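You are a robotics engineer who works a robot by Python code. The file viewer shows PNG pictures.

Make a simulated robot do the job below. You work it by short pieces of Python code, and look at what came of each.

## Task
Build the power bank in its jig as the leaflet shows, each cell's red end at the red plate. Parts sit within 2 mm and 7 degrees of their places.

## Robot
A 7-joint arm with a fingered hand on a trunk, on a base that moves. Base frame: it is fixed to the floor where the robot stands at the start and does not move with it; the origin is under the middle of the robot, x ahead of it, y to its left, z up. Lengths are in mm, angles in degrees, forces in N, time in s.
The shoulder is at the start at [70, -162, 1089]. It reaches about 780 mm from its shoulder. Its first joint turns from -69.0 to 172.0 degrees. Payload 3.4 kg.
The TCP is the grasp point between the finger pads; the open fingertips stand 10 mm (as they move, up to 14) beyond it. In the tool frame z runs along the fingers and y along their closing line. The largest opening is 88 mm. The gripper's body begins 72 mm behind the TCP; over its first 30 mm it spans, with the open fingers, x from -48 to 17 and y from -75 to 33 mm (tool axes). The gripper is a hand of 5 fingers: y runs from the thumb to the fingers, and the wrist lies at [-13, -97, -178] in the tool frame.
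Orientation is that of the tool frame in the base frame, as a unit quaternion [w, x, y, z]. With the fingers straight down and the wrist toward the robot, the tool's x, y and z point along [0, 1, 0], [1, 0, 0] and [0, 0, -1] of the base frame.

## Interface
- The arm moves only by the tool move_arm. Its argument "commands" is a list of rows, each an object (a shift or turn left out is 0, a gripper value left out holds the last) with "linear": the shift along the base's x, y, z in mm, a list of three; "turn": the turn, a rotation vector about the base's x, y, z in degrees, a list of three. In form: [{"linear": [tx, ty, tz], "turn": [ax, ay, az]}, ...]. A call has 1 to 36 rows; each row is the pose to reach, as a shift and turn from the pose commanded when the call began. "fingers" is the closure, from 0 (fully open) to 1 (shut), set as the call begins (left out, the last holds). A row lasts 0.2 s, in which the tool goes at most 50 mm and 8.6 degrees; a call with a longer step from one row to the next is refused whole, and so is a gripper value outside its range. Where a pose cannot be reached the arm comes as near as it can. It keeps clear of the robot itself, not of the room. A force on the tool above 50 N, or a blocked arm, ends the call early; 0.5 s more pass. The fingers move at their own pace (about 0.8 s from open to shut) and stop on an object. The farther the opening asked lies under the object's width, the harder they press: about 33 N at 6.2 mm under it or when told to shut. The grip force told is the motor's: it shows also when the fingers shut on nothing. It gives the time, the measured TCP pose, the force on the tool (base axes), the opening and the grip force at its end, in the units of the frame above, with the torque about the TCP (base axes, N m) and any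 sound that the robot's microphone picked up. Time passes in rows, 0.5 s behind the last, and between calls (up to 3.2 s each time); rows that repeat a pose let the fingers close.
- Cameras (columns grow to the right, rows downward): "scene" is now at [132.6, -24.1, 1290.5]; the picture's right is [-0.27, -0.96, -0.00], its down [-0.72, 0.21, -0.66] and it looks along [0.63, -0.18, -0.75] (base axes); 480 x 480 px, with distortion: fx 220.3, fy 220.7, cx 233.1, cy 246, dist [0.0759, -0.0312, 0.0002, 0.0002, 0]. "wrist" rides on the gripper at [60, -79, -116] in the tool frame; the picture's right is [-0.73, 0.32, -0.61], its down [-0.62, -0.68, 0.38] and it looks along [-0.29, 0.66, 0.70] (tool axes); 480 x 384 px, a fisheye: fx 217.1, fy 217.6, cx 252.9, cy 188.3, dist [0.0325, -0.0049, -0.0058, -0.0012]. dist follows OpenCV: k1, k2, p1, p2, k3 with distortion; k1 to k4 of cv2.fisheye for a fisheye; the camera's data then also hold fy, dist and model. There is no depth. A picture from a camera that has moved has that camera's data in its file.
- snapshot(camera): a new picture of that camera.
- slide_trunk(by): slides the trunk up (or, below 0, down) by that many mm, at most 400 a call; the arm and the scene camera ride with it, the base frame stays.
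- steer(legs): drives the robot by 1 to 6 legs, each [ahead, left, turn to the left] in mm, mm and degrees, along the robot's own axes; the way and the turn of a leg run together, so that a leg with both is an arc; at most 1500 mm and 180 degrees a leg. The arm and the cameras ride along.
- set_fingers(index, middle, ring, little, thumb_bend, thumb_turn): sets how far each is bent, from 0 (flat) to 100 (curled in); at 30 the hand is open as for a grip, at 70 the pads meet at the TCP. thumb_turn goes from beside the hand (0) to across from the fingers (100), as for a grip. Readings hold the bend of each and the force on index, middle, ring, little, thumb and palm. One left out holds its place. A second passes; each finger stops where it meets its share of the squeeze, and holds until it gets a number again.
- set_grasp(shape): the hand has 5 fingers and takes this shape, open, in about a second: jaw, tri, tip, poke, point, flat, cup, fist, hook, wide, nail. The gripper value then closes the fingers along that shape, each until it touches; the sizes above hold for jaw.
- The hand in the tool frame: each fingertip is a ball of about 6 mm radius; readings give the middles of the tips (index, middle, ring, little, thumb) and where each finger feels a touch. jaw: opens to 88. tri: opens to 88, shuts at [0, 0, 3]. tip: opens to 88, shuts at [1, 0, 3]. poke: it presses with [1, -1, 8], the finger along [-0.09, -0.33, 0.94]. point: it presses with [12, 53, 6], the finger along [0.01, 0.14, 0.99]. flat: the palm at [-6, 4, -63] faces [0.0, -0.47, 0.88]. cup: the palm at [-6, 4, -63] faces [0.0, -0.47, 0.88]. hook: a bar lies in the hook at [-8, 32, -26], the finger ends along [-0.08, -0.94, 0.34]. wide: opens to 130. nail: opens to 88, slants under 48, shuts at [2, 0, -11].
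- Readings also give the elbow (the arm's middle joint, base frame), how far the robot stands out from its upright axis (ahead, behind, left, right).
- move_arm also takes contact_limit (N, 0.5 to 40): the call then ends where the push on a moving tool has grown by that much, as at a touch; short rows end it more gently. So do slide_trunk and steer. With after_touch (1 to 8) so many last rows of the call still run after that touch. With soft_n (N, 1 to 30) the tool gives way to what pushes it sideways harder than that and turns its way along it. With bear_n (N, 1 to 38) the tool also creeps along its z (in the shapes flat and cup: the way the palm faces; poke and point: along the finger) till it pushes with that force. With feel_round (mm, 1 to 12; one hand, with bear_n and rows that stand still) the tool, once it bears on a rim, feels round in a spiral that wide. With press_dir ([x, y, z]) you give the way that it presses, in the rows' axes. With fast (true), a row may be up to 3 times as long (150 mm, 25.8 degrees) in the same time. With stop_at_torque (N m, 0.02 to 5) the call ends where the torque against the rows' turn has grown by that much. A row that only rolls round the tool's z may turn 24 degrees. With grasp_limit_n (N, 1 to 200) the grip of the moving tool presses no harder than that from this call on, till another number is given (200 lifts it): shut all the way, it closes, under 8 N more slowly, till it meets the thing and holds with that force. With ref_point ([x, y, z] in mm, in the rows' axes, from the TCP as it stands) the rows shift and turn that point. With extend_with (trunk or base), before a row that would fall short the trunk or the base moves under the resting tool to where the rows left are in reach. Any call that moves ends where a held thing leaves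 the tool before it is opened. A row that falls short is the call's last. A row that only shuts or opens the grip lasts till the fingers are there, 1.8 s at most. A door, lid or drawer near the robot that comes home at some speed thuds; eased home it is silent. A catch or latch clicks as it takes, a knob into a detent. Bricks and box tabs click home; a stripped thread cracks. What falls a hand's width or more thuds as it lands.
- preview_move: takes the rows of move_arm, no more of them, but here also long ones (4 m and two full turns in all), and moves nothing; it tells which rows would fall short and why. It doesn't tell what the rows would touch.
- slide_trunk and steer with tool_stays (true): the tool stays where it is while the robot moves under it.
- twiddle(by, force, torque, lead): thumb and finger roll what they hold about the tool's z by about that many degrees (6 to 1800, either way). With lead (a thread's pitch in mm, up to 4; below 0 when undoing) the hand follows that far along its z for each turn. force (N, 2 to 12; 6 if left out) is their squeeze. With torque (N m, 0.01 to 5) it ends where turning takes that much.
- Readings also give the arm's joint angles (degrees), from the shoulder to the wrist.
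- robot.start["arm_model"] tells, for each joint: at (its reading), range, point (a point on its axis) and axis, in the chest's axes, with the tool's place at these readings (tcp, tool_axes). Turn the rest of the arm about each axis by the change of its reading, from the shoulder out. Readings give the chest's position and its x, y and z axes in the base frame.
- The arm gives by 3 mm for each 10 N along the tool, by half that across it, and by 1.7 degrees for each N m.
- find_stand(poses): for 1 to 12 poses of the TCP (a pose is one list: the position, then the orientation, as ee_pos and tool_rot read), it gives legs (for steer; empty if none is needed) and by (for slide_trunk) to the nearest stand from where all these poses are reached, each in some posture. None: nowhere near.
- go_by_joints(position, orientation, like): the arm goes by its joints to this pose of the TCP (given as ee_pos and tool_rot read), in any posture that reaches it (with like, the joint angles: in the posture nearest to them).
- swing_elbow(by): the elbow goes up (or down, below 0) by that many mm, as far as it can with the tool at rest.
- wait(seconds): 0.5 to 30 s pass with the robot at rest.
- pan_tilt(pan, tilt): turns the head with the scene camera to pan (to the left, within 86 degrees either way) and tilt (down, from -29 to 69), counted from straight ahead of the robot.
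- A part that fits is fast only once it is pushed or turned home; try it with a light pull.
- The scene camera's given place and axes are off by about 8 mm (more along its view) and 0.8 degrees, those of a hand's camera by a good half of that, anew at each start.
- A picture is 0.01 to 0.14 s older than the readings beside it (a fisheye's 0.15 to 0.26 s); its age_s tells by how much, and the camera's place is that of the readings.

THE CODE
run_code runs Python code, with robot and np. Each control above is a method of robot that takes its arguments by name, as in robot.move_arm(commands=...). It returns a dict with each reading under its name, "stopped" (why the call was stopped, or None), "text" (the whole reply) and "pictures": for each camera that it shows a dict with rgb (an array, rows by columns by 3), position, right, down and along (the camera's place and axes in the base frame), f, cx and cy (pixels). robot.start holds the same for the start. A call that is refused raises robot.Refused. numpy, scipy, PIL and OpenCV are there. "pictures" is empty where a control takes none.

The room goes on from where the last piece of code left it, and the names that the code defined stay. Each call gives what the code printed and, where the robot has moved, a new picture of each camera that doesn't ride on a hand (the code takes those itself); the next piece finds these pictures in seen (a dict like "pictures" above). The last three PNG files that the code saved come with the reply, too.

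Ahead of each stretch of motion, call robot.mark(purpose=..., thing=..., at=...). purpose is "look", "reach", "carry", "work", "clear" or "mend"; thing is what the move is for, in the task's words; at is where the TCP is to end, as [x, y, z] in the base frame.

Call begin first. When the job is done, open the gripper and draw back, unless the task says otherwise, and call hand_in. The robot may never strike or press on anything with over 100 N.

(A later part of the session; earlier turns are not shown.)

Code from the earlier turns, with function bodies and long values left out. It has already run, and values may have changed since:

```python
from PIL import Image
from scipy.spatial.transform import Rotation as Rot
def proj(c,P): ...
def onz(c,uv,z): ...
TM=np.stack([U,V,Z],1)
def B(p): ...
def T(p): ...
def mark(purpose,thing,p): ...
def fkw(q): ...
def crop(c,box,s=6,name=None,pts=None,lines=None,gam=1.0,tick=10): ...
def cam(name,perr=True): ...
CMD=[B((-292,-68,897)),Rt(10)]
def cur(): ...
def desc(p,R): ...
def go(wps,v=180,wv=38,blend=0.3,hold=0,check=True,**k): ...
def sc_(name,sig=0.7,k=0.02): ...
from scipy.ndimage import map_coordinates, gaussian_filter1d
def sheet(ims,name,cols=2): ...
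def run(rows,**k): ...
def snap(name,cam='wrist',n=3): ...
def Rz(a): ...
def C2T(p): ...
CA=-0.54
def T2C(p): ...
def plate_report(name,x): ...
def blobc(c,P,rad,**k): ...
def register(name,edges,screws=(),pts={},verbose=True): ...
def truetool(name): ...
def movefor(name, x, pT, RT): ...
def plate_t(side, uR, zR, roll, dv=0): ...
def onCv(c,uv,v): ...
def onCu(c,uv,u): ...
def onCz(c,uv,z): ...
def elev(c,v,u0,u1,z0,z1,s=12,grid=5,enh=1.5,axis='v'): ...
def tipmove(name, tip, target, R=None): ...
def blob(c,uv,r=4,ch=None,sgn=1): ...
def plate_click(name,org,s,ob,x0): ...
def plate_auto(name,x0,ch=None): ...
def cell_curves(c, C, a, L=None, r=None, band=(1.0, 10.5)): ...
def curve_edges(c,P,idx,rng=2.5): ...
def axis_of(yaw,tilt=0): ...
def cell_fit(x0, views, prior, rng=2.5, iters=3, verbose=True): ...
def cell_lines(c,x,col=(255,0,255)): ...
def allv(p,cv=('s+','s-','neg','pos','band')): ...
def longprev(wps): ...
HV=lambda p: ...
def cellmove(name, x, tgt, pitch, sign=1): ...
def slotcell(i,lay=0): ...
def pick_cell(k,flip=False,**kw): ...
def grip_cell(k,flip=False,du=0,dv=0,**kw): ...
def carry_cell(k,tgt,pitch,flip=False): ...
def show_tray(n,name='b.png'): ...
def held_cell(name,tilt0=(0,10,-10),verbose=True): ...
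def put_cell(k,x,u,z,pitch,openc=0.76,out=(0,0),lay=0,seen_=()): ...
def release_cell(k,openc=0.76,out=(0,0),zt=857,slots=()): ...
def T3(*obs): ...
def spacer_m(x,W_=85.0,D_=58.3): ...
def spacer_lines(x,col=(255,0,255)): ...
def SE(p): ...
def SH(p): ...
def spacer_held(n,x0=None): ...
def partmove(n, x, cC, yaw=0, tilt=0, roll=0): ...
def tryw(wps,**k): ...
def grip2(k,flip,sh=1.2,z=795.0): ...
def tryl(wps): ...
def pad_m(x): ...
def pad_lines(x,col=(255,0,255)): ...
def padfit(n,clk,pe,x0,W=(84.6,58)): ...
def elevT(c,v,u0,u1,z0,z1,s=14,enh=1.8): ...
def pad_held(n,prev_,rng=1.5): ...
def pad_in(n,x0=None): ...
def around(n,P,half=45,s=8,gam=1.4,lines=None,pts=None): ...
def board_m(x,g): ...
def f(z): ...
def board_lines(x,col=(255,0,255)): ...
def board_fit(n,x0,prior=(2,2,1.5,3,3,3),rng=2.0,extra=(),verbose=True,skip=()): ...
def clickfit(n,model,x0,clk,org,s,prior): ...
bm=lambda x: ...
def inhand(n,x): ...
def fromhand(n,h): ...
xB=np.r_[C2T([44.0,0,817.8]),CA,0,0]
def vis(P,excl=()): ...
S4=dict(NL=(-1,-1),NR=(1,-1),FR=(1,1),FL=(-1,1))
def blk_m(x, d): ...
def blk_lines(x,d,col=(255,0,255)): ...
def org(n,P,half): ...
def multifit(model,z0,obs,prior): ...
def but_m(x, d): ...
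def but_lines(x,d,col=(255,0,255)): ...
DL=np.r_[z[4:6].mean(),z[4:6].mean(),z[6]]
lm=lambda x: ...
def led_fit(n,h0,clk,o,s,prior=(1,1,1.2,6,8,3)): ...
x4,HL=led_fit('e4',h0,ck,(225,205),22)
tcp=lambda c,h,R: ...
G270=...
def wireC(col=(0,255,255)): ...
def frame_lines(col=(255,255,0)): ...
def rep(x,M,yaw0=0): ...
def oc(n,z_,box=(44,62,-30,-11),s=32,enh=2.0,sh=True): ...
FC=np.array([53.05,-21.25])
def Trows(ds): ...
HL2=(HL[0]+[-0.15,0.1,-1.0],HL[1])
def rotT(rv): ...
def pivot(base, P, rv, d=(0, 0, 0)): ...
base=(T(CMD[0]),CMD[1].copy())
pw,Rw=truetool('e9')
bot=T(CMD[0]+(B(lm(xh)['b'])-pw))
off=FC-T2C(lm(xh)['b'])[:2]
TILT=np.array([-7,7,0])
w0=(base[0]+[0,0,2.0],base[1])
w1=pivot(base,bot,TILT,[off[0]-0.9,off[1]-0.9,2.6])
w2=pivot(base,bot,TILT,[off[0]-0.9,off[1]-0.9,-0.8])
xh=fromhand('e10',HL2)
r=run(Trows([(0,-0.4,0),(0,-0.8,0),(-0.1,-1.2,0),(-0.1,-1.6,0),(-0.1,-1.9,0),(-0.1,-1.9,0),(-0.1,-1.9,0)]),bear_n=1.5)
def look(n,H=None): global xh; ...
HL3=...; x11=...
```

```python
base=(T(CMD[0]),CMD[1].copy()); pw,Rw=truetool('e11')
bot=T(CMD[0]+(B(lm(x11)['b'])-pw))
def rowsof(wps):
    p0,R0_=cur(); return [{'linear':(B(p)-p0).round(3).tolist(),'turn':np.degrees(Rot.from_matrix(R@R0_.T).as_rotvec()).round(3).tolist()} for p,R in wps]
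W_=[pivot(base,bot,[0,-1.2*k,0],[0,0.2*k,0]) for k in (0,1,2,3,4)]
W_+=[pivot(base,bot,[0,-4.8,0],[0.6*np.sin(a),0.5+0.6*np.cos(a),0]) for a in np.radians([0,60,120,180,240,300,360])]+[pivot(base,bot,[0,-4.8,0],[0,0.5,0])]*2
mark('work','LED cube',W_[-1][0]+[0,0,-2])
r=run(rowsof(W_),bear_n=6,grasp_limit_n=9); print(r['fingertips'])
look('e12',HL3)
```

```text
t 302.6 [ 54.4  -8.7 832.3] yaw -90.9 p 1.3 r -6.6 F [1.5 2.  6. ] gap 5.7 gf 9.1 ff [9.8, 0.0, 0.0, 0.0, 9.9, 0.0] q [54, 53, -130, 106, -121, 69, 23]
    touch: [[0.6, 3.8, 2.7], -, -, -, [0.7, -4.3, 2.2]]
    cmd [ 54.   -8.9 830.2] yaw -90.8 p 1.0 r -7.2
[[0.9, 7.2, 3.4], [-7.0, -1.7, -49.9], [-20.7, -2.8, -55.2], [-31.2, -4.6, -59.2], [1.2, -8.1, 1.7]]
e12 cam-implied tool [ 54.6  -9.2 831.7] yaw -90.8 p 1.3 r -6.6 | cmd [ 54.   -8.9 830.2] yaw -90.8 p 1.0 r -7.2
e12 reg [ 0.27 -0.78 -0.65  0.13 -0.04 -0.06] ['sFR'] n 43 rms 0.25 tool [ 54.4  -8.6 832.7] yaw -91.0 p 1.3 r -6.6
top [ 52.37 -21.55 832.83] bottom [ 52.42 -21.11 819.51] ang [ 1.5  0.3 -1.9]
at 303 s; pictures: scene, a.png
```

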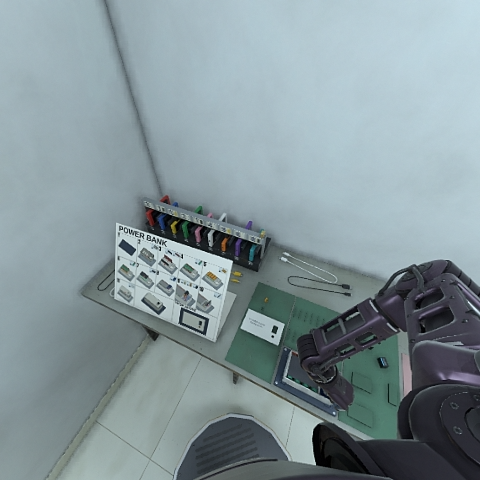

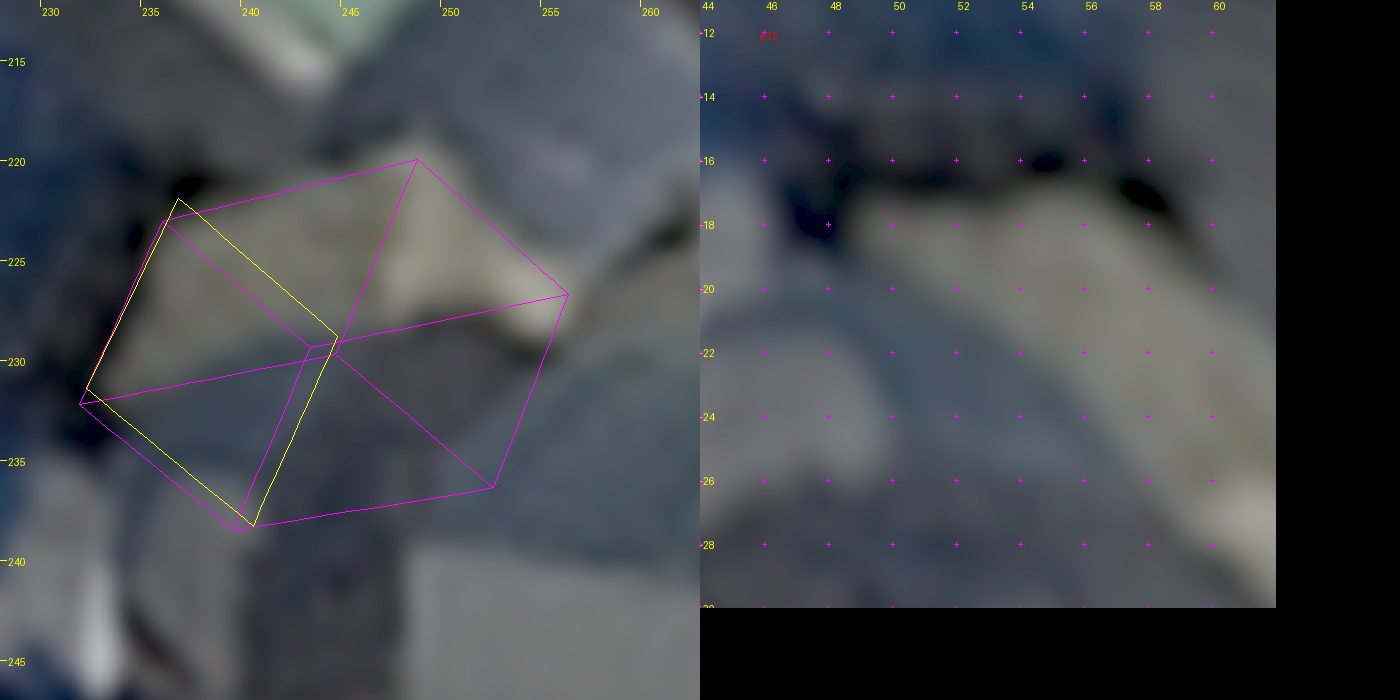

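```python
p=T(CMD[0])
r=go([(p+[0.5,0,2.6],None)],v=8)
r=run([{}]*3,bear_n=1.5,feel_round=2,press_dir=[0,0,-1]); print(r['fingertips'])
look('e13',HL3)
```

```text
t 303.6 [ 53.7  -8.  833.8] yaw -90.8 p 1.4 r -6.6 F [0.2 1.2 2.5] gap 5.7 gf 9.2 ff [9.1, 0.0, 0.0, 0.0, 9.1, 0.0] q [54, 53, -130, 106, -121, 69, 23]
    touch: [[1.2, 4.1, 3.0], -, -, -, [1.6, -4.5, 2.7]]
t 319.9 [ 54.2  -6.  835.5] yaw -90.9 p 1.4 r -6.6 F [ 0.2  0.8 -0.2] gap 5.5 gf 8.7 ff [8.6, 0.0, 0.0, 0.1, 8.6, 0.0] q [54, 54, -129, 106, -121, 70, 22]
    mean force: [0.25, -0.03, 0.56]
    touch: [[0.7, 4.1, 2.6], -, -, -, [1.1, -4.4, 1.6]]
    the tool went since the first touch: [2.1, -0.7, 1.2]
    cmd [ 54.1  -6.5 833.6] yaw -90.8 p 1.0 r -7.2
[[0.9, 7.2, 3.4], [-7.0, -1.7, -49.9], [-20.7, -2.8, -55.2], [-31.2, -4.6, -59.2], [1.2, -8.1, 1.7]]
e13 cam-implied tool [ 54.6  -7.4 836.3] yaw -90.8 p 1.2 r -6.7 | cmd [ 54.1  -6.5 833.6] yaw -90.8 p 1.0 r -7.2
e13 reg [-0.37 -0.03  0.67  0.13 -0.01 -0.09] ['sFR'] n 44 rms 0.34 tool [ 54.4  -6.8 834.9] yaw -91.0 p 1.3 r -6.6
top [ 52.32 -19.77 835.05] bottom [ 52.36 -19.33 821.73] ang [ 1.5  0.2 -1.9]
at 320 s; pictures: scene, a.png
```

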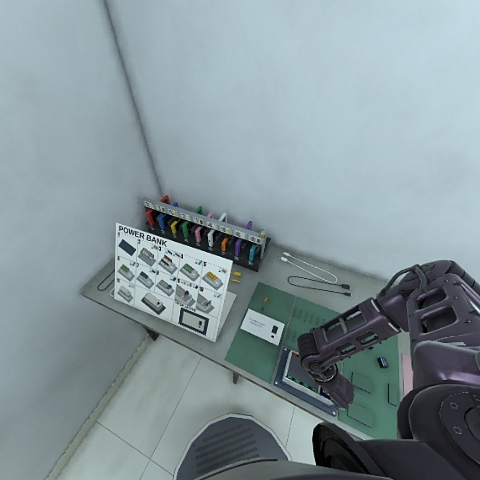

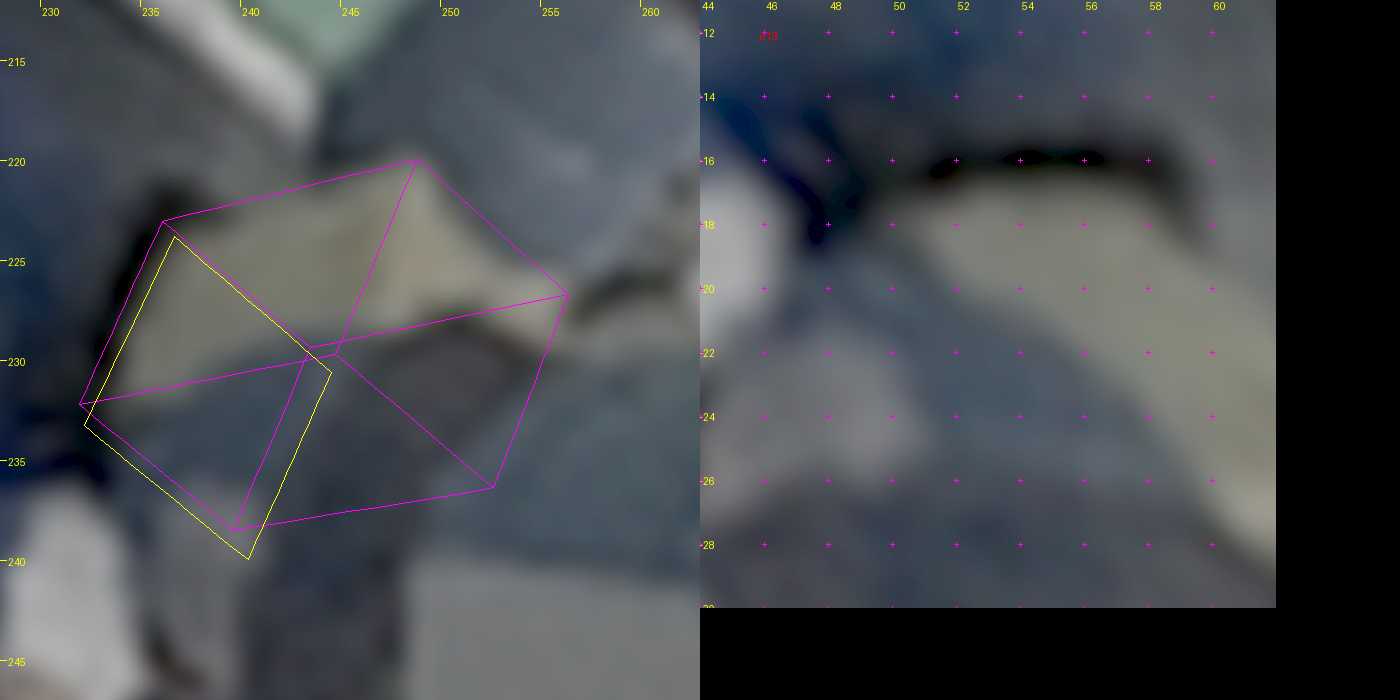

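```python
def edge_line(n,a,b,t0=.2,t1=.8,ch=(0.6,0.4,0),rng=2):
    c=cam(n); g=c['raw']@np.array(ch); a=np.array(a,float); b=np.array(b,float); d=(b-a)/np.linalg.norm(b-a); nn=np.array([-d[1],d[0]]); P=[]
    for t in np.linspace(t0,t1,15):
        q=a+(b-a)*t; s=np.arange(-rng-1,rng+1.01,0.05); pr=map_coordinates(g,[q[1]+s*nn[1],q[0]+s*nn[0]],order=3)
        gr=np.abs(np.gradient(pr,0.05)); i=20+np.argmax(gr[20:-20]); w=np.clip(gr-0.6*gr[i],0,None)*(np.abs(s-s[i])<1.2); P.append((t*np.linalg.norm(b-a),(w*s).sum()/w.sum()))
    P=np.array(P); k=np.polyfit(P[:,0],P[:,1],1); return np.degrees(np.arctan2(d[1],d[0])+np.arctan(k[0])).round(1),np.polyval(k,P[:,0].mean()).round(2),np.std(P[:,1]-np.polyval(k,P[:,0])).round(2)
for n,H in (('e4',HL),('e6',HL),('e7',HL),('e8',HL2),('e10',HL),('e11',HL3),('e12',HL3),('e13',HL3)):
    M=lm(fromhand(n,H)); c=cam(n); uv={k:proj(c,B(M[k]))[0] for k in ('NL','bNL','bNR','NR')}
    fr=proj(c,B([C2T([57,-17,820]),C2T([49,-17,820])])); d=fr[1]-fr[0]
    print(n,'bottom',edge_line(n,uv['bNL'],uv['bNR']),'frame dir',np.degrees(np.arctan2(d[1],d[0])).round(1),'long',edge_line(n,uv['NL'],uv['bNL'],.25,.85), 'model',np.degrees(np.arctan2(*(uv['bNR']-uv['bNL'])[::-1])).round(1))
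def nn_(n,box=(228,215,260,240),s=24):
    im=cam(n)['rgb'][box[1]:box[3],box[0]:box[2]]; im=(255*(im/255.)**(1/1.8)).astype(np.uint8); return Image.fromarray(im).resize(((box[2]-box[0])*s,(box[3]-box[1])*s),Image.NEAREST)
sheet([nn_(n) for n in ('e7','e11','e12','e13')],'a.png',2)
```

```text
e4 bottom (np.float64(116.5), np.float64(-0.37), np.float64(0.05)) frame dir -128.2 long (np.float64(154.9), np.float64(-0.16), np.float64(0.07)) model 114.7
e6 bottom (np.float64(113.4), np.float64(-0.16), np.float64(0.06)) frame dir 115.2 long (np.float64(141.3), np.float64(0.39), np.float64(0.69)) model 114.7
e7 bottom (np.float64(118.8), np.float64(-0.24), np.float64(0.05)) frame dir 114.8 long (np.float64(133.0), np.float64(0.52), np.float64(0.82)) model 114.7
e8 bottom (np.float64(115.6), np.float64(-0.77), np.float64(0.08)) frame dir 115.0 long (np.float64(149.5), np.float64(-0.21), np.float64(0.08)) model 114.6
e10 bottom (np.float64(110.4), np.float64(-0.08), np.float64(0.06)) frame dir 117.9 long (np.float64(155.9), np.float64(0.24), np.float64(0.09)) model 114.7
e11 bottom (np.float64(109.6), np.float64(-0.12), np.float64(0.1)) frame dir 118.3 long (np.float64(161.4), np.float64(0.11), np.float64(0.16)) model 114.4
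e12 bottom (np.float64(113.5), np.float64(-0.86), np.float64(0.16)) frame dir 115.7 long (np.float64(160.4), np.float64(0.04), np.float64(0.15)) model 114.4
e13 bottom (np.float64(111.0), np.float64(-1.0), np.float64(0.09)) frame dir 115.6 long (np.float64(157.8), np.float64(-0.74), np.float64(0.14)) model 114.4
at 320 s; pictures: a.png
```

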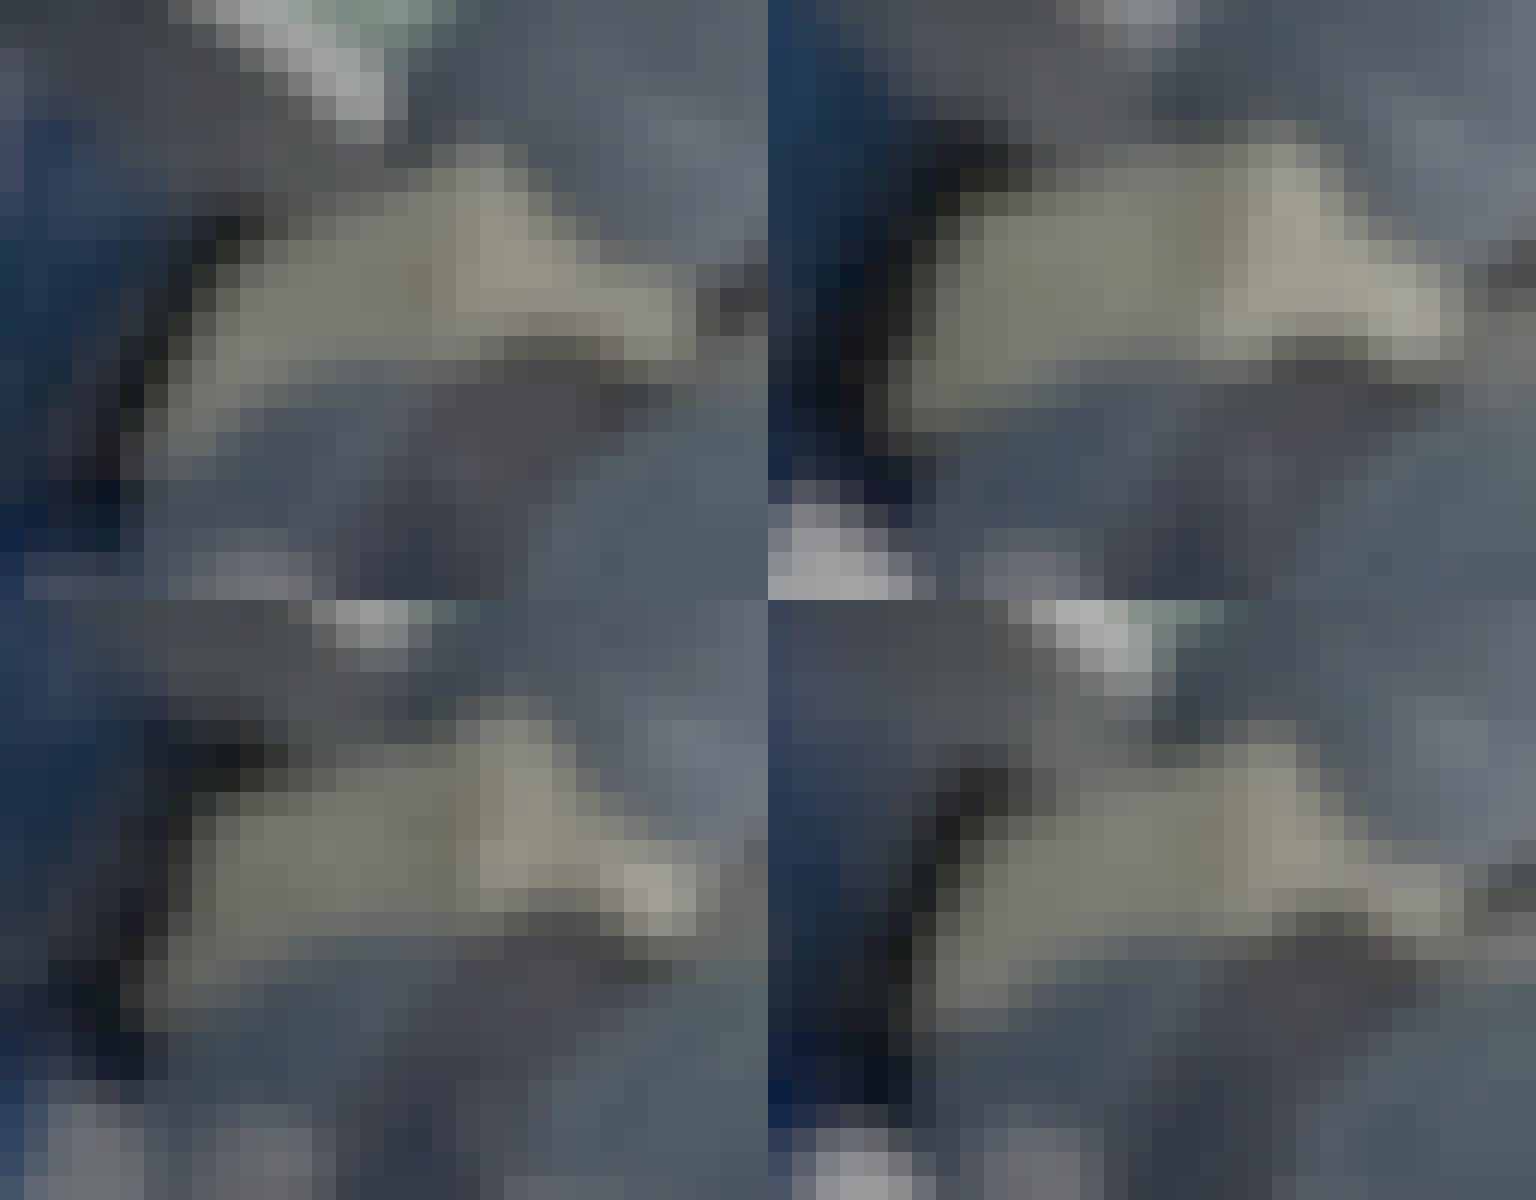

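```python
x13,HL4=led_fit('e13',HL3,dict(NL=(412,163),FL=(574,300),bNL=(172,225),bNR=(100,415)),(228,212),20,prior=(.6,.6,.6,5,4,12))
rep(x13,lm(x13),180)
x13[3]=CA+180+4.0; HL4=inhand('e13',x13)
def partpose(n,x,key,M,cC,Rtab):
    # put the part's point M[key] at cC (case frame) with the part's orientation Rtab (table frame matrix)
    pw,Rw=truetool(n); Rp=TM@Rot.from_euler('ZYX',x[3:6],degrees=True).as_matrix(); dR=TM@Rtab@Rp.T
    pn=B(C2T(cC))+dR@(pw-B(M[key])); return T(CMD[0]+pn-pw),dR@CMD[1]
def Rpart(yaw,rv=(0,0,0)): return Rot.from_rotvec(np.radians(rv)).as_matrix()@Rot.from_euler('z',CA+yaw,degrees=True).as_matrix()
w0=(T(CMD[0])+[0,0,1.2],CMD[1].copy())
w1=partpose('e13',x13,'b',lm(x13),[FC[0]-1.3,FC[1]-1.3,822.6],Rpart(180,(-10,10,0)))
print(desc(B(w1[0]),w1[1]))
r=go([w0,w1],v=10,wv=14,blend=0,hold=1)
look('e14',HL4); print({k:T2C(v).round(1).tolist() for k,v in lm(xh).items() if k[0]=='b'})
```

```text
clickfit [  54.2    -6.27  835.03 -178.22    1.65    0.92] max res px 0.39
top in tool [ 0.52 -0.22 -0.15] bottom [ 1.86  0.48 13.09] axes(u,v,z) in tool
 [[-0.04 -1.    0.06]
 [-0.99  0.05  0.1 ]
 [-0.1  -0.05 -0.99]]
top [ 52.24 -19.88 835.03] bottom [ 52.63 -20.08 821.71] ang [2.3 1.7 0.9]
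[ 55.8  -6.9 834.1] yaw -92.7 p 12.8 r -16.7
t 321.9 [ 56.4  -5.  834.8] yaw -92.4 p 13.6 r -16.1 F [-0.3  0.4  0.2] gap 5.5 gf 9.2 ff [8.6, 0.1, 0.1, 0.0, 8.6, 0.0] q [53, 63, -125, 104, -113, 56, 3]
    touch: [[1.3, 4.2, 2.7], -, -, -, [0.5, -4.0, 1.6]]
e14 cam-implied tool [ 57.   -5.5 834.9] yaw -92.5 p 13.5 r -16.2 | cmd [ 55.8  -6.9 834.1] yaw -92.7 p 12.8 r -16.7
e14 reg [ 0.64 -0.33 -0.52  0.25 -0.12 -0.12] ['sFR'] n 47 rms 0.75 tool [ 56.4  -5.7 835.8] yaw -92.7 p 13.5 r -16.3
top [ 54.33 -18.69 835.87] bottom [ 51.95 -21.06 822.98] ang [ -0.9 -10.3  10.4]
{'b': [51.9, -21.1, 823.0], 'bNL': [55.8, -17.2, 821.6], 'bNR': [47.9, -17.1, 823.0], 'bFR': [48.1, -24.9, 824.4], 'bFL': [56.0, -25.1, 823.0]}
at 322 s; pictures: scene, a.png
```

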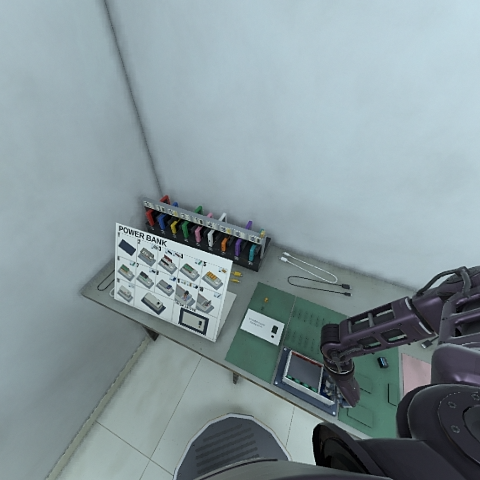

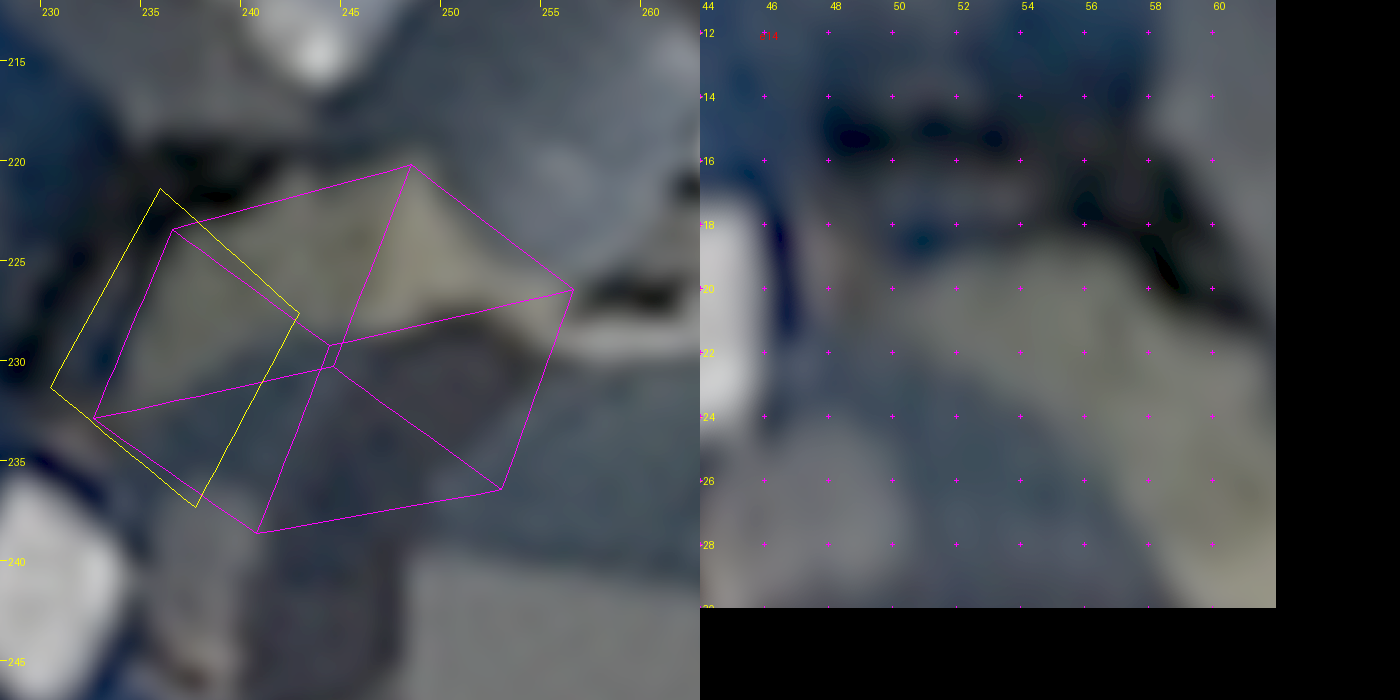

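```python
p=T(CMD[0])
r=go([(p+[0,-1.7,-0.5],None),(p+[0,-1.7,-4.0],None)],v=6,blend=0,contact_limit=1.3)
look('e15',HL4); print({k:T2C(v).round(1).tolist() for k,v in lm(xh).items() if k[0]=='b'})
```

```text
t 323.3 [ 56.8  -8.1 833.9] yaw -92.4 p 13.6 r -16.1 F [0.7 0.2 1.1] gap 5.5 gf 9.2 ff [8.6, 0.1, 0.0, 0.1, 8.8, 0.1] q [53, 63, -125, 105, -114, 56, 4]
    touch: [[0.8, 4.4, 2.8], -, -, -, [0.6, -3.6, 2.1]]
    stopped in row 5: the force on the tool changed by as much as was asked; the commanded pose now lies on the row's line, as far along as the tool got
    cmd [ 55.8  -8.6 833.3] yaw -92.7 p 12.8 r -16.7
e15 cam-implied tool [ 56.   -9.4 834.3] yaw -92.5 p 13.4 r -16.2 | cmd [ 55.8  -8.6 833.3] yaw -92.7 p 12.8 r -16.7
e15 reg [-0.44  0.04 -0.08  0.1  -0.05 -0.17] ['sFR'] n 45 rms 0.31 tool [ 56.   -8.5 833.8] yaw -92.7 p 13.4 r -16.2
top [ 53.85 -21.58 833.86] bottom [ 51.5  -23.92 820.96] ang [ -0.7 -10.2  10.2]
{'b': [51.5, -23.9, 821.0], 'bNL': [55.4, -20.0, 819.5], 'bNR': [47.5, -19.9, 821.0], 'bFR': [47.6, -27.8, 822.4], 'bFL': [55.5, -27.9, 821.0]}
at 323 s; pictures: scene, a.png
```

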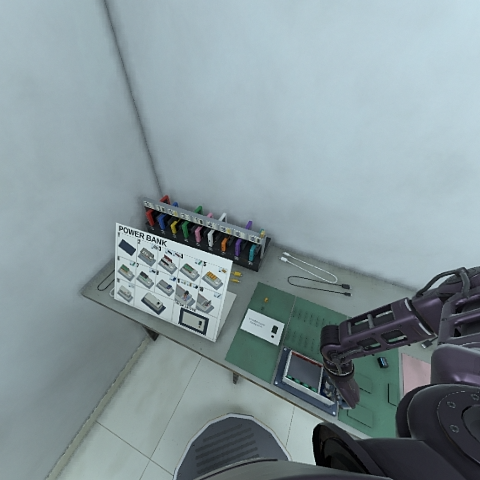

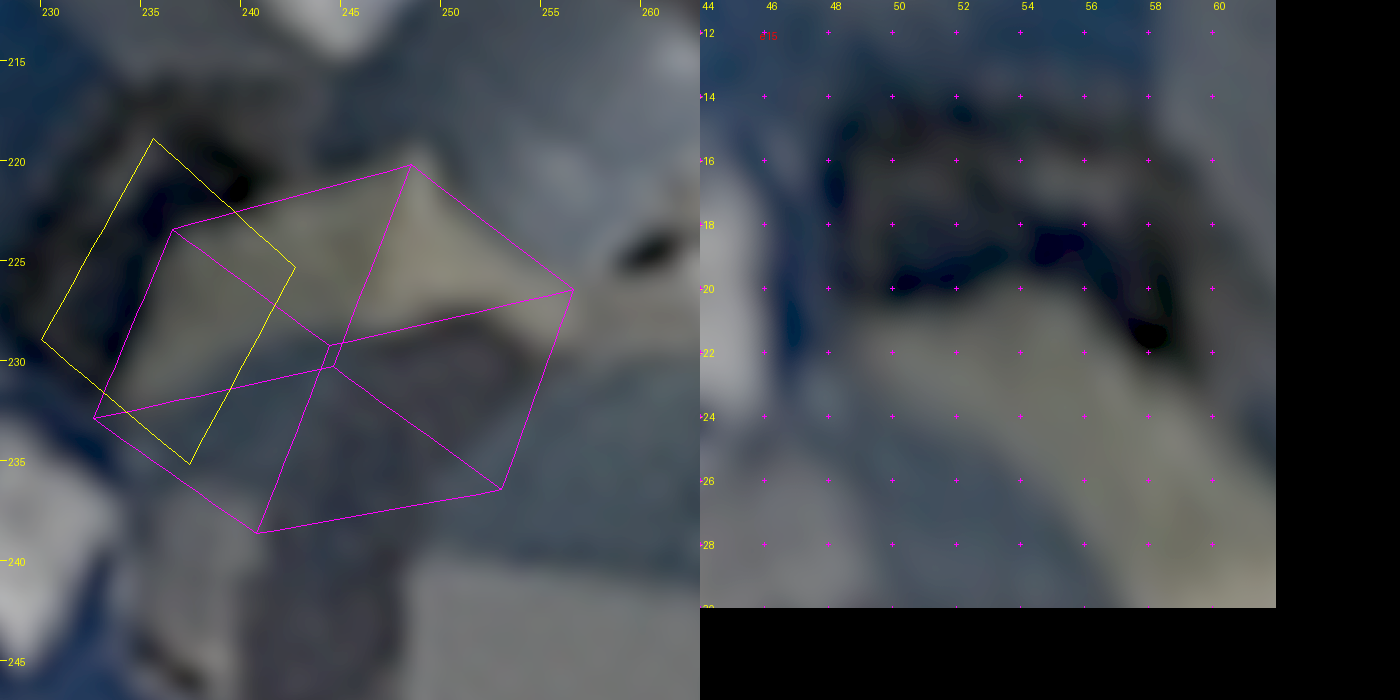

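```python
ds=[(2.3*k/8,3.3*k/8,-0.4*k/8) for k in range(1,9)]; ds+=[ds[-1]]*2
r=run(Trows(ds),bear_n=1,press_dir=[0,0,-1]); print(r['fingertips'])
look('e16',HL4); print({k:T2C(v).round(1).tolist() for k,v in lm(xh).items() if k[0]=='b'})
```

```text
t 325.4 [ 58.1  -5.  833.7] yaw -92.4 p 13.6 r -16.1 F [ 0.2 -1.5  1.3] gap 5.5 gf 8.7 ff [8.3, 0.1, 0.0, 0.0, 8.8, 0.0] q [53, 64, -125, 104, -114, 56, 3]
    mean force: [-0.13, 0.32, 0.53]
    touch: [[1.5, 3.4, 3.1], -, -, -, [1.0, -4.2, 2.8]]
    cmd [ 58.3  -5.4 831.9] yaw -92.7 p 12.8 r -16.7
[[0.9, 7.2, 3.4], [-7.0, -1.7, -49.9], [-20.7, -2.8, -55.2], [-31.2, -4.6, -59.2], [1.2, -8.1, 1.7]]
e16 cam-implied tool [ 58.6  -6.4 833. ] yaw -92.5 p 13.5 r -16.1 | cmd [ 58.3  -5.4 831.9] yaw -92.7 p 12.8 r -16.7
e16 reg [-0.18 -0.18  0.02  0.09 -0.06 -0.15] ['sFR'] n 43 rms 0.33 tool [ 58.2  -5.6 833.2] yaw -92.7 p 13.5 r -16.2
top [ 56.1  -18.57 833.27] bottom [ 53.74 -20.91 820.37] ang [ -0.7 -10.2  10.2]
{'b': [53.7, -20.9, 820.4], 'bNL': [57.6, -17.0, 819.0], 'bNR': [49.7, -16.9, 820.4], 'bFR': [49.9, -24.8, 821.8], 'bFL': [57.8, -24.9, 820.4]}
at 325 s; pictures: scene, a.png
```

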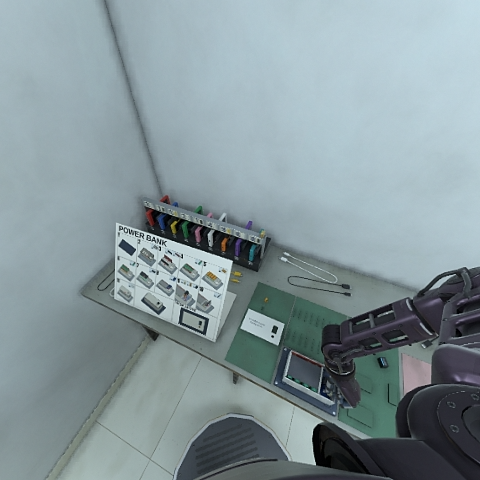

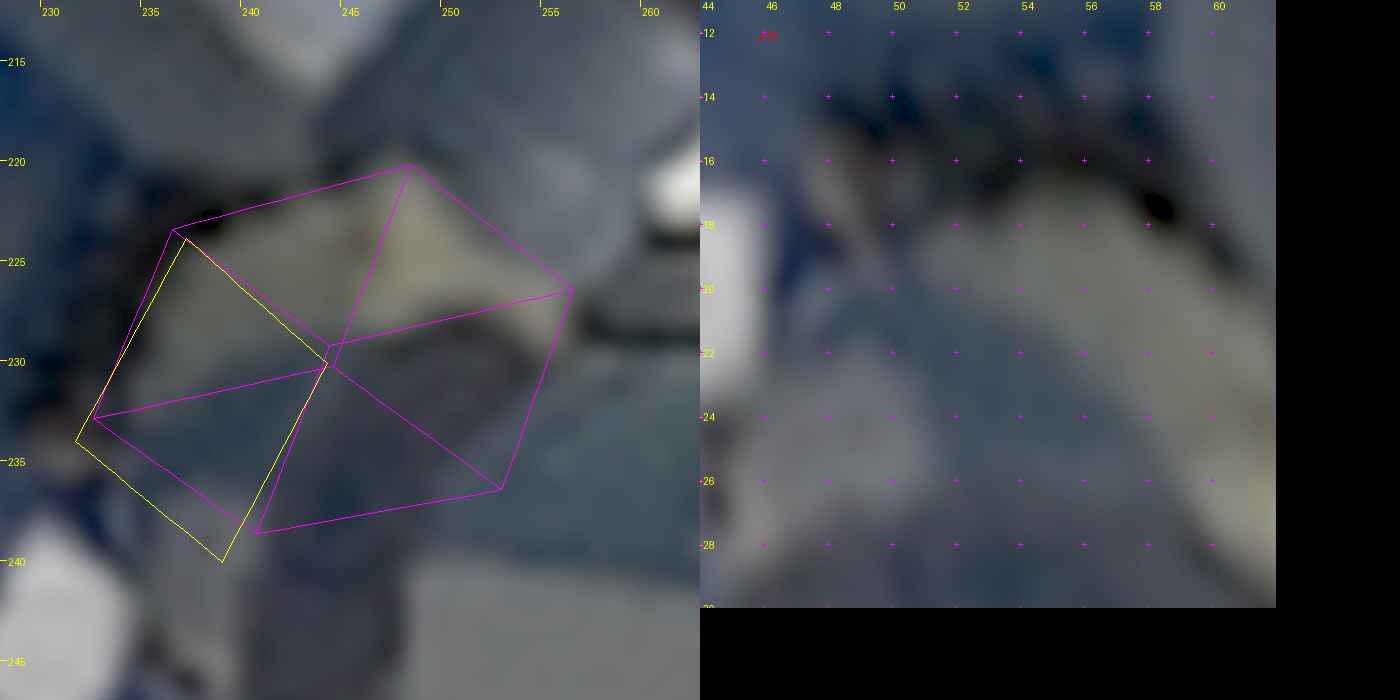

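```python
base=(T(CMD[0]),CMD[1].copy()); pw,Rw=truetool('e16')
bot=T(CMD[0]+(B(lm(xh)['b'])-pw))
W_=[pivot(base,bot,np.array([10,-10,-4])*k/10,[0,0.3*min(k/3,1),0]) for k in range(1,11)]; W_+=[W_[-1]]*3
r=run(rowsof(W_),bear_n=2,press_dir=[0,0,-1]); print(r['fingertips'])
look('e17',HL4); print({k:T2C(v).round(1).tolist() for k,v in lm(xh).items() if k[0]=='b'})
```

```text
t 328.6 [ 56.8  -7.6 831.7] yaw -98.5 p 3.6 r -5.8 F [0.3 0.7 2. ] gap 5.2 gf 8.9 ff [8.3, 0.0, 0.0, 0.0, 9.7, 0.0] q [51, 57, -124, 106, -120, 67, 24]
    mean force: [-0.01, 0.5, 1.89]
    touch: [[0.0, 5.1, 3.3], -, -, -, [2.4, -3.9, 2.6]]
    cmd [ 56.   -7.3 829.6] yaw -98.5 p 3.2 r -6.1
[[0.9, 8.5, 2.6], [-7.0, -1.7, -49.9], [-20.7, -2.8, -55.2], [-31.2, -4.6, -59.2], [1.2, -8.1, 1.7]]
e17 cam-implied tool [ 56.7  -8.  832.1] yaw -98.5 p 3.5 r -5.7 | cmd [ 56.   -7.3 829.6] yaw -98.5 p 3.2 r -6.1
e17 reg [-0.94  0.18  0.11  0.09 -0.04 -0.15] ['sFR'] n 40 rms 0.31 tool [ 56.2  -7.4 830.9] yaw -98.7 p 3.5 r -5.7
top [ 54.13 -20.4  831.04] bottom [ 54.03 -20.36 817.72] ang [-3.9 -0.4 -0.2]
{'b': [54.0, -20.4, 817.7], 'bNL': [58.3, -16.6, 817.7], 'bNR': [50.3, -16.1, 817.8], 'bFR': [49.8, -24.1, 817.7], 'bFL': [57.8, -24.6, 817.7]}
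at 329 s; pictures: scene, a.png
```

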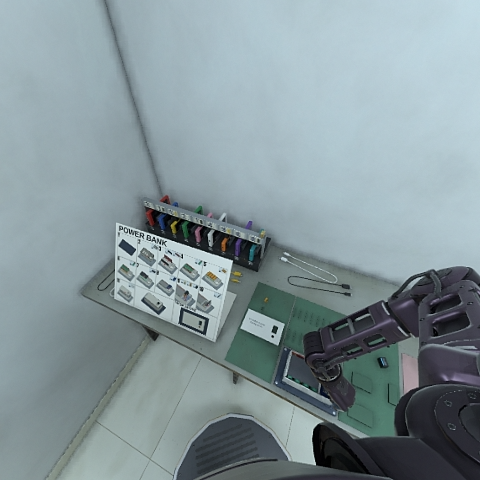

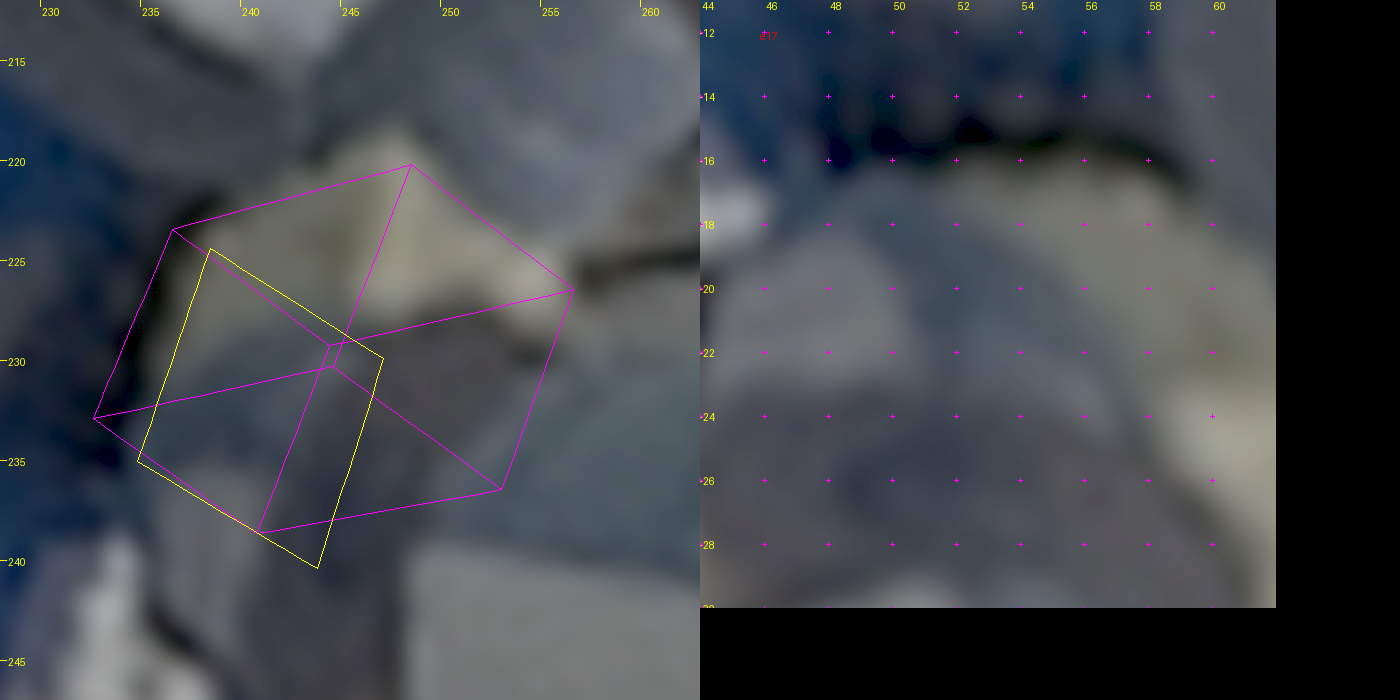

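```python
c=cam('e17')
for q in ((400,128),(575,285),(190,232)):
    print(q,[T2C(T(onz(c,np.array([228,212])+np.array(q)/20,z_))[0]).round(1).tolist() for z_ in ((831.1,832.2,833.3) if q[0]>300 else (817.8,819,820))])
xs_=np.r_[C2T([*FC,831.1]),CA+180,0,0]
sheet([crop(sc_('e17'),(222,208,266,252),18,gam=1.9,tick=5),crop(sc_('e17'),(222,208,266,252),18,gam=1.9,tick=5,lines=blk_lines(xs_,DL)+frame_lines()+board_lines(xB,(0,255,255)))],'a.png')
crop(sc_('e17'),(150,140,300,300),6,'b.png',gam=1.5,lines=board_lines(xB)+wireC())
```

```text
(400, 128) [[59.3, -15.7, 831.1], [58.7, -15.0, 832.2], [58.0, -14.3, 833.3]]
(575, 285) [[58.0, -24.6, 831.1], [57.4, -23.8, 832.2], [56.7, -23.0, 833.3]]
(190, 232) [[58.5, -17.3, 817.8], [57.9, -16.6, 819.0], [57.4, -16.0, 820.0]]
at 329 s; pictures: a.png, b.png
```

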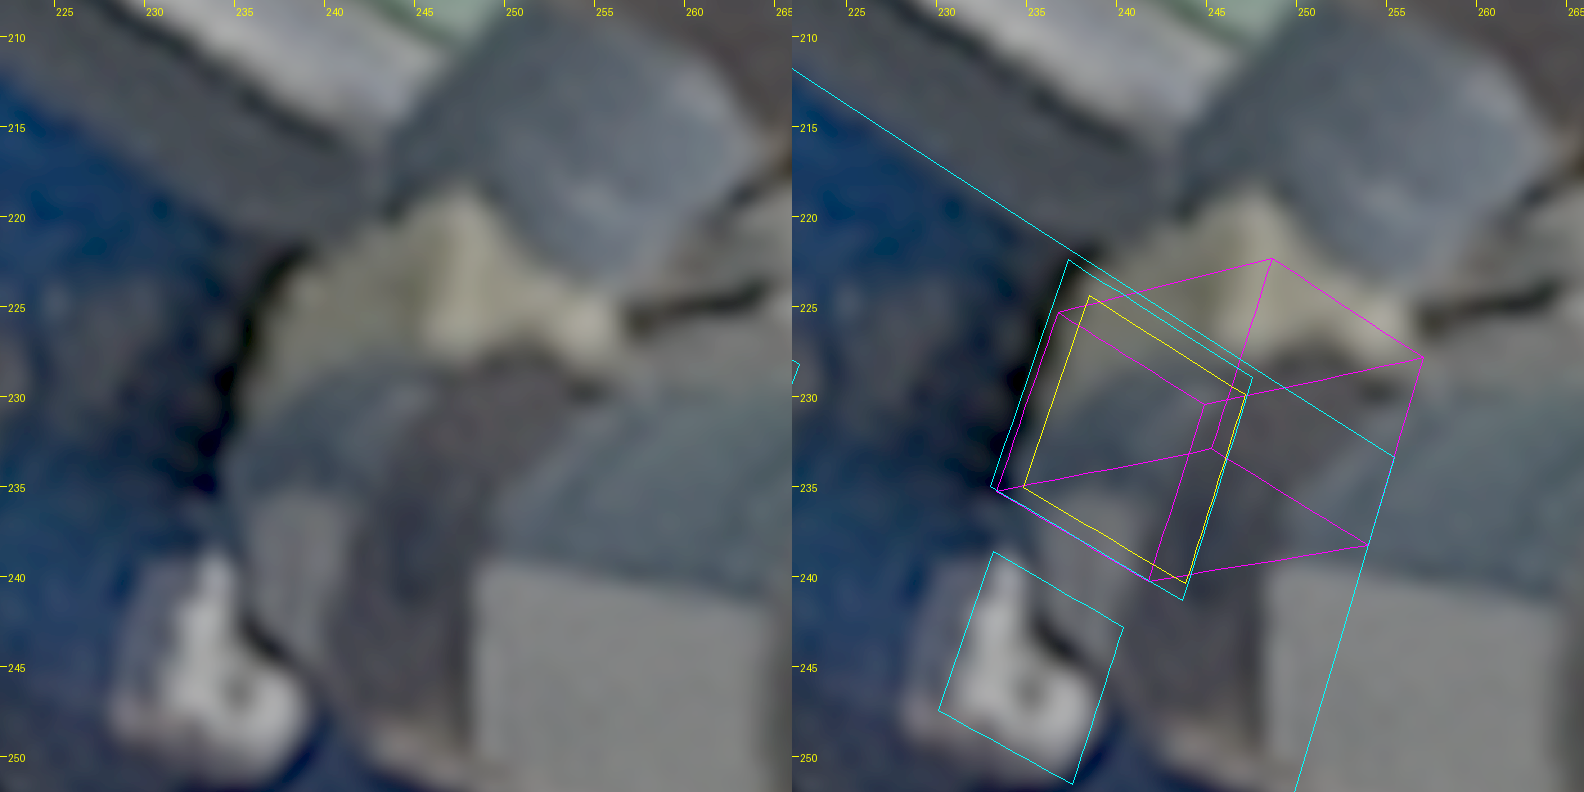

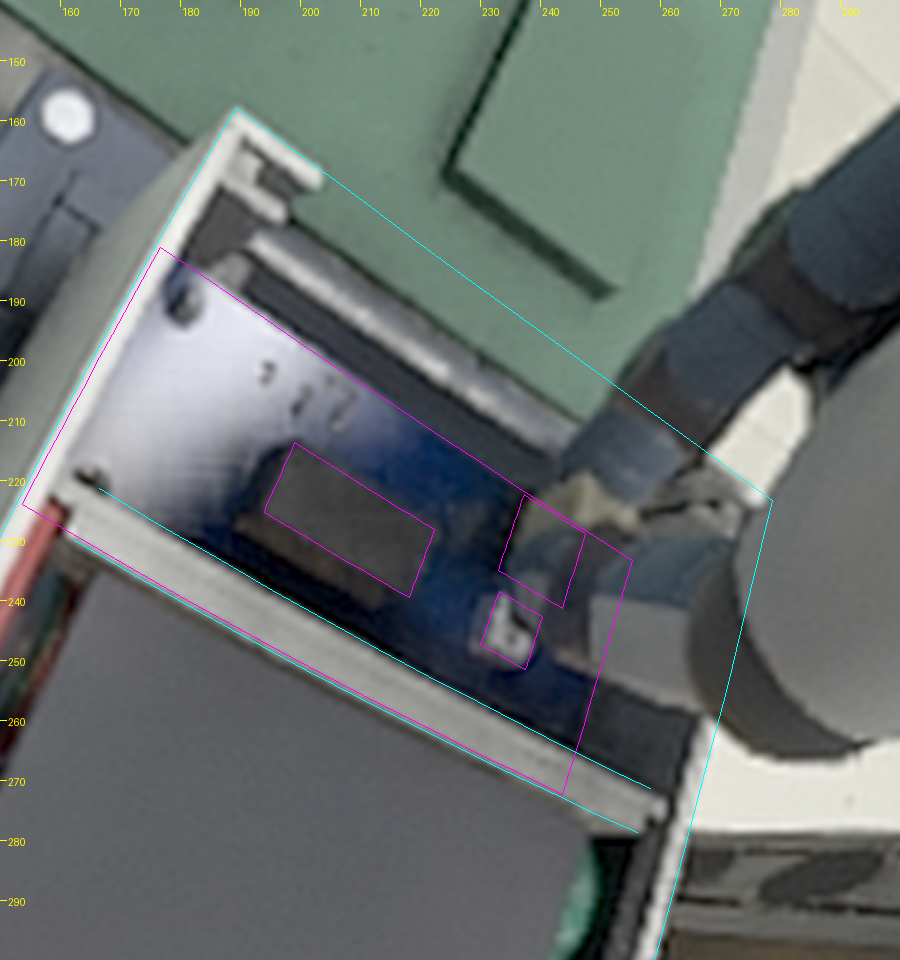

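```python
import inspect
print(S4)
snap('e18',n=8); register('e18',G270,('sFR',))
x18,HL5=led_fit('e18',HL4,{'NL':(400,128),'FL':(575,285),'bNL':(190,232)},(228,212),20,prior=(1,1,3,6,8,3)) 
rep(x18,lm(x18),180)
a=crop(sc_('e18'),(228,212,263,247),24,gam=1.7,tick=5)
b=crop(sc_('e18'),(228,212,263,247),24,gam=1.7,tick=5,lines=blk_lines(x18,DL)+frame_lines())
sheet([a,b],'a.png',2)
crop(sc_('e18'),(170,150,330,310),6,gam=1.4,tick=20).save('b.png')
```

```text
{'NL': (-1, -1), 'NR': (1, -1), 'FR': (1, 1), 'FL': (-1, 1)}
e18 cam-implied tool [ 56.7  -8.  832.1] yaw -98.5 p 3.5 r -5.7 | cmd [ 56.   -7.3 829.6] yaw -98.5 p 3.2 r -6.1
e18 reg [-0.94  0.18  0.12  0.09 -0.04 -0.15] ['sFR'] n 40 rms 0.31 tool [ 56.2  -7.4 830.9] yaw -98.7 p 3.5 r -5.7
clickfit [ 56.74  -6.25 831.04 170.43  -1.97   3.65] max res px 0.61
top in tool [ 1.17  0.33 -0.25] bottom [ 1.66  0.68 13.06] axes(u,v,z) in tool
 [[ 0.01 -1.    0.03]
 [-1.   -0.01  0.04]
 [-0.04 -0.03 -1.  ]]
top [ 54.78 -19.84 831.04] bottom [ 54.19 -20.6  817.75] ang [-9.  -2.   3.7]
at 329 s; pictures: a.png, b.png
```

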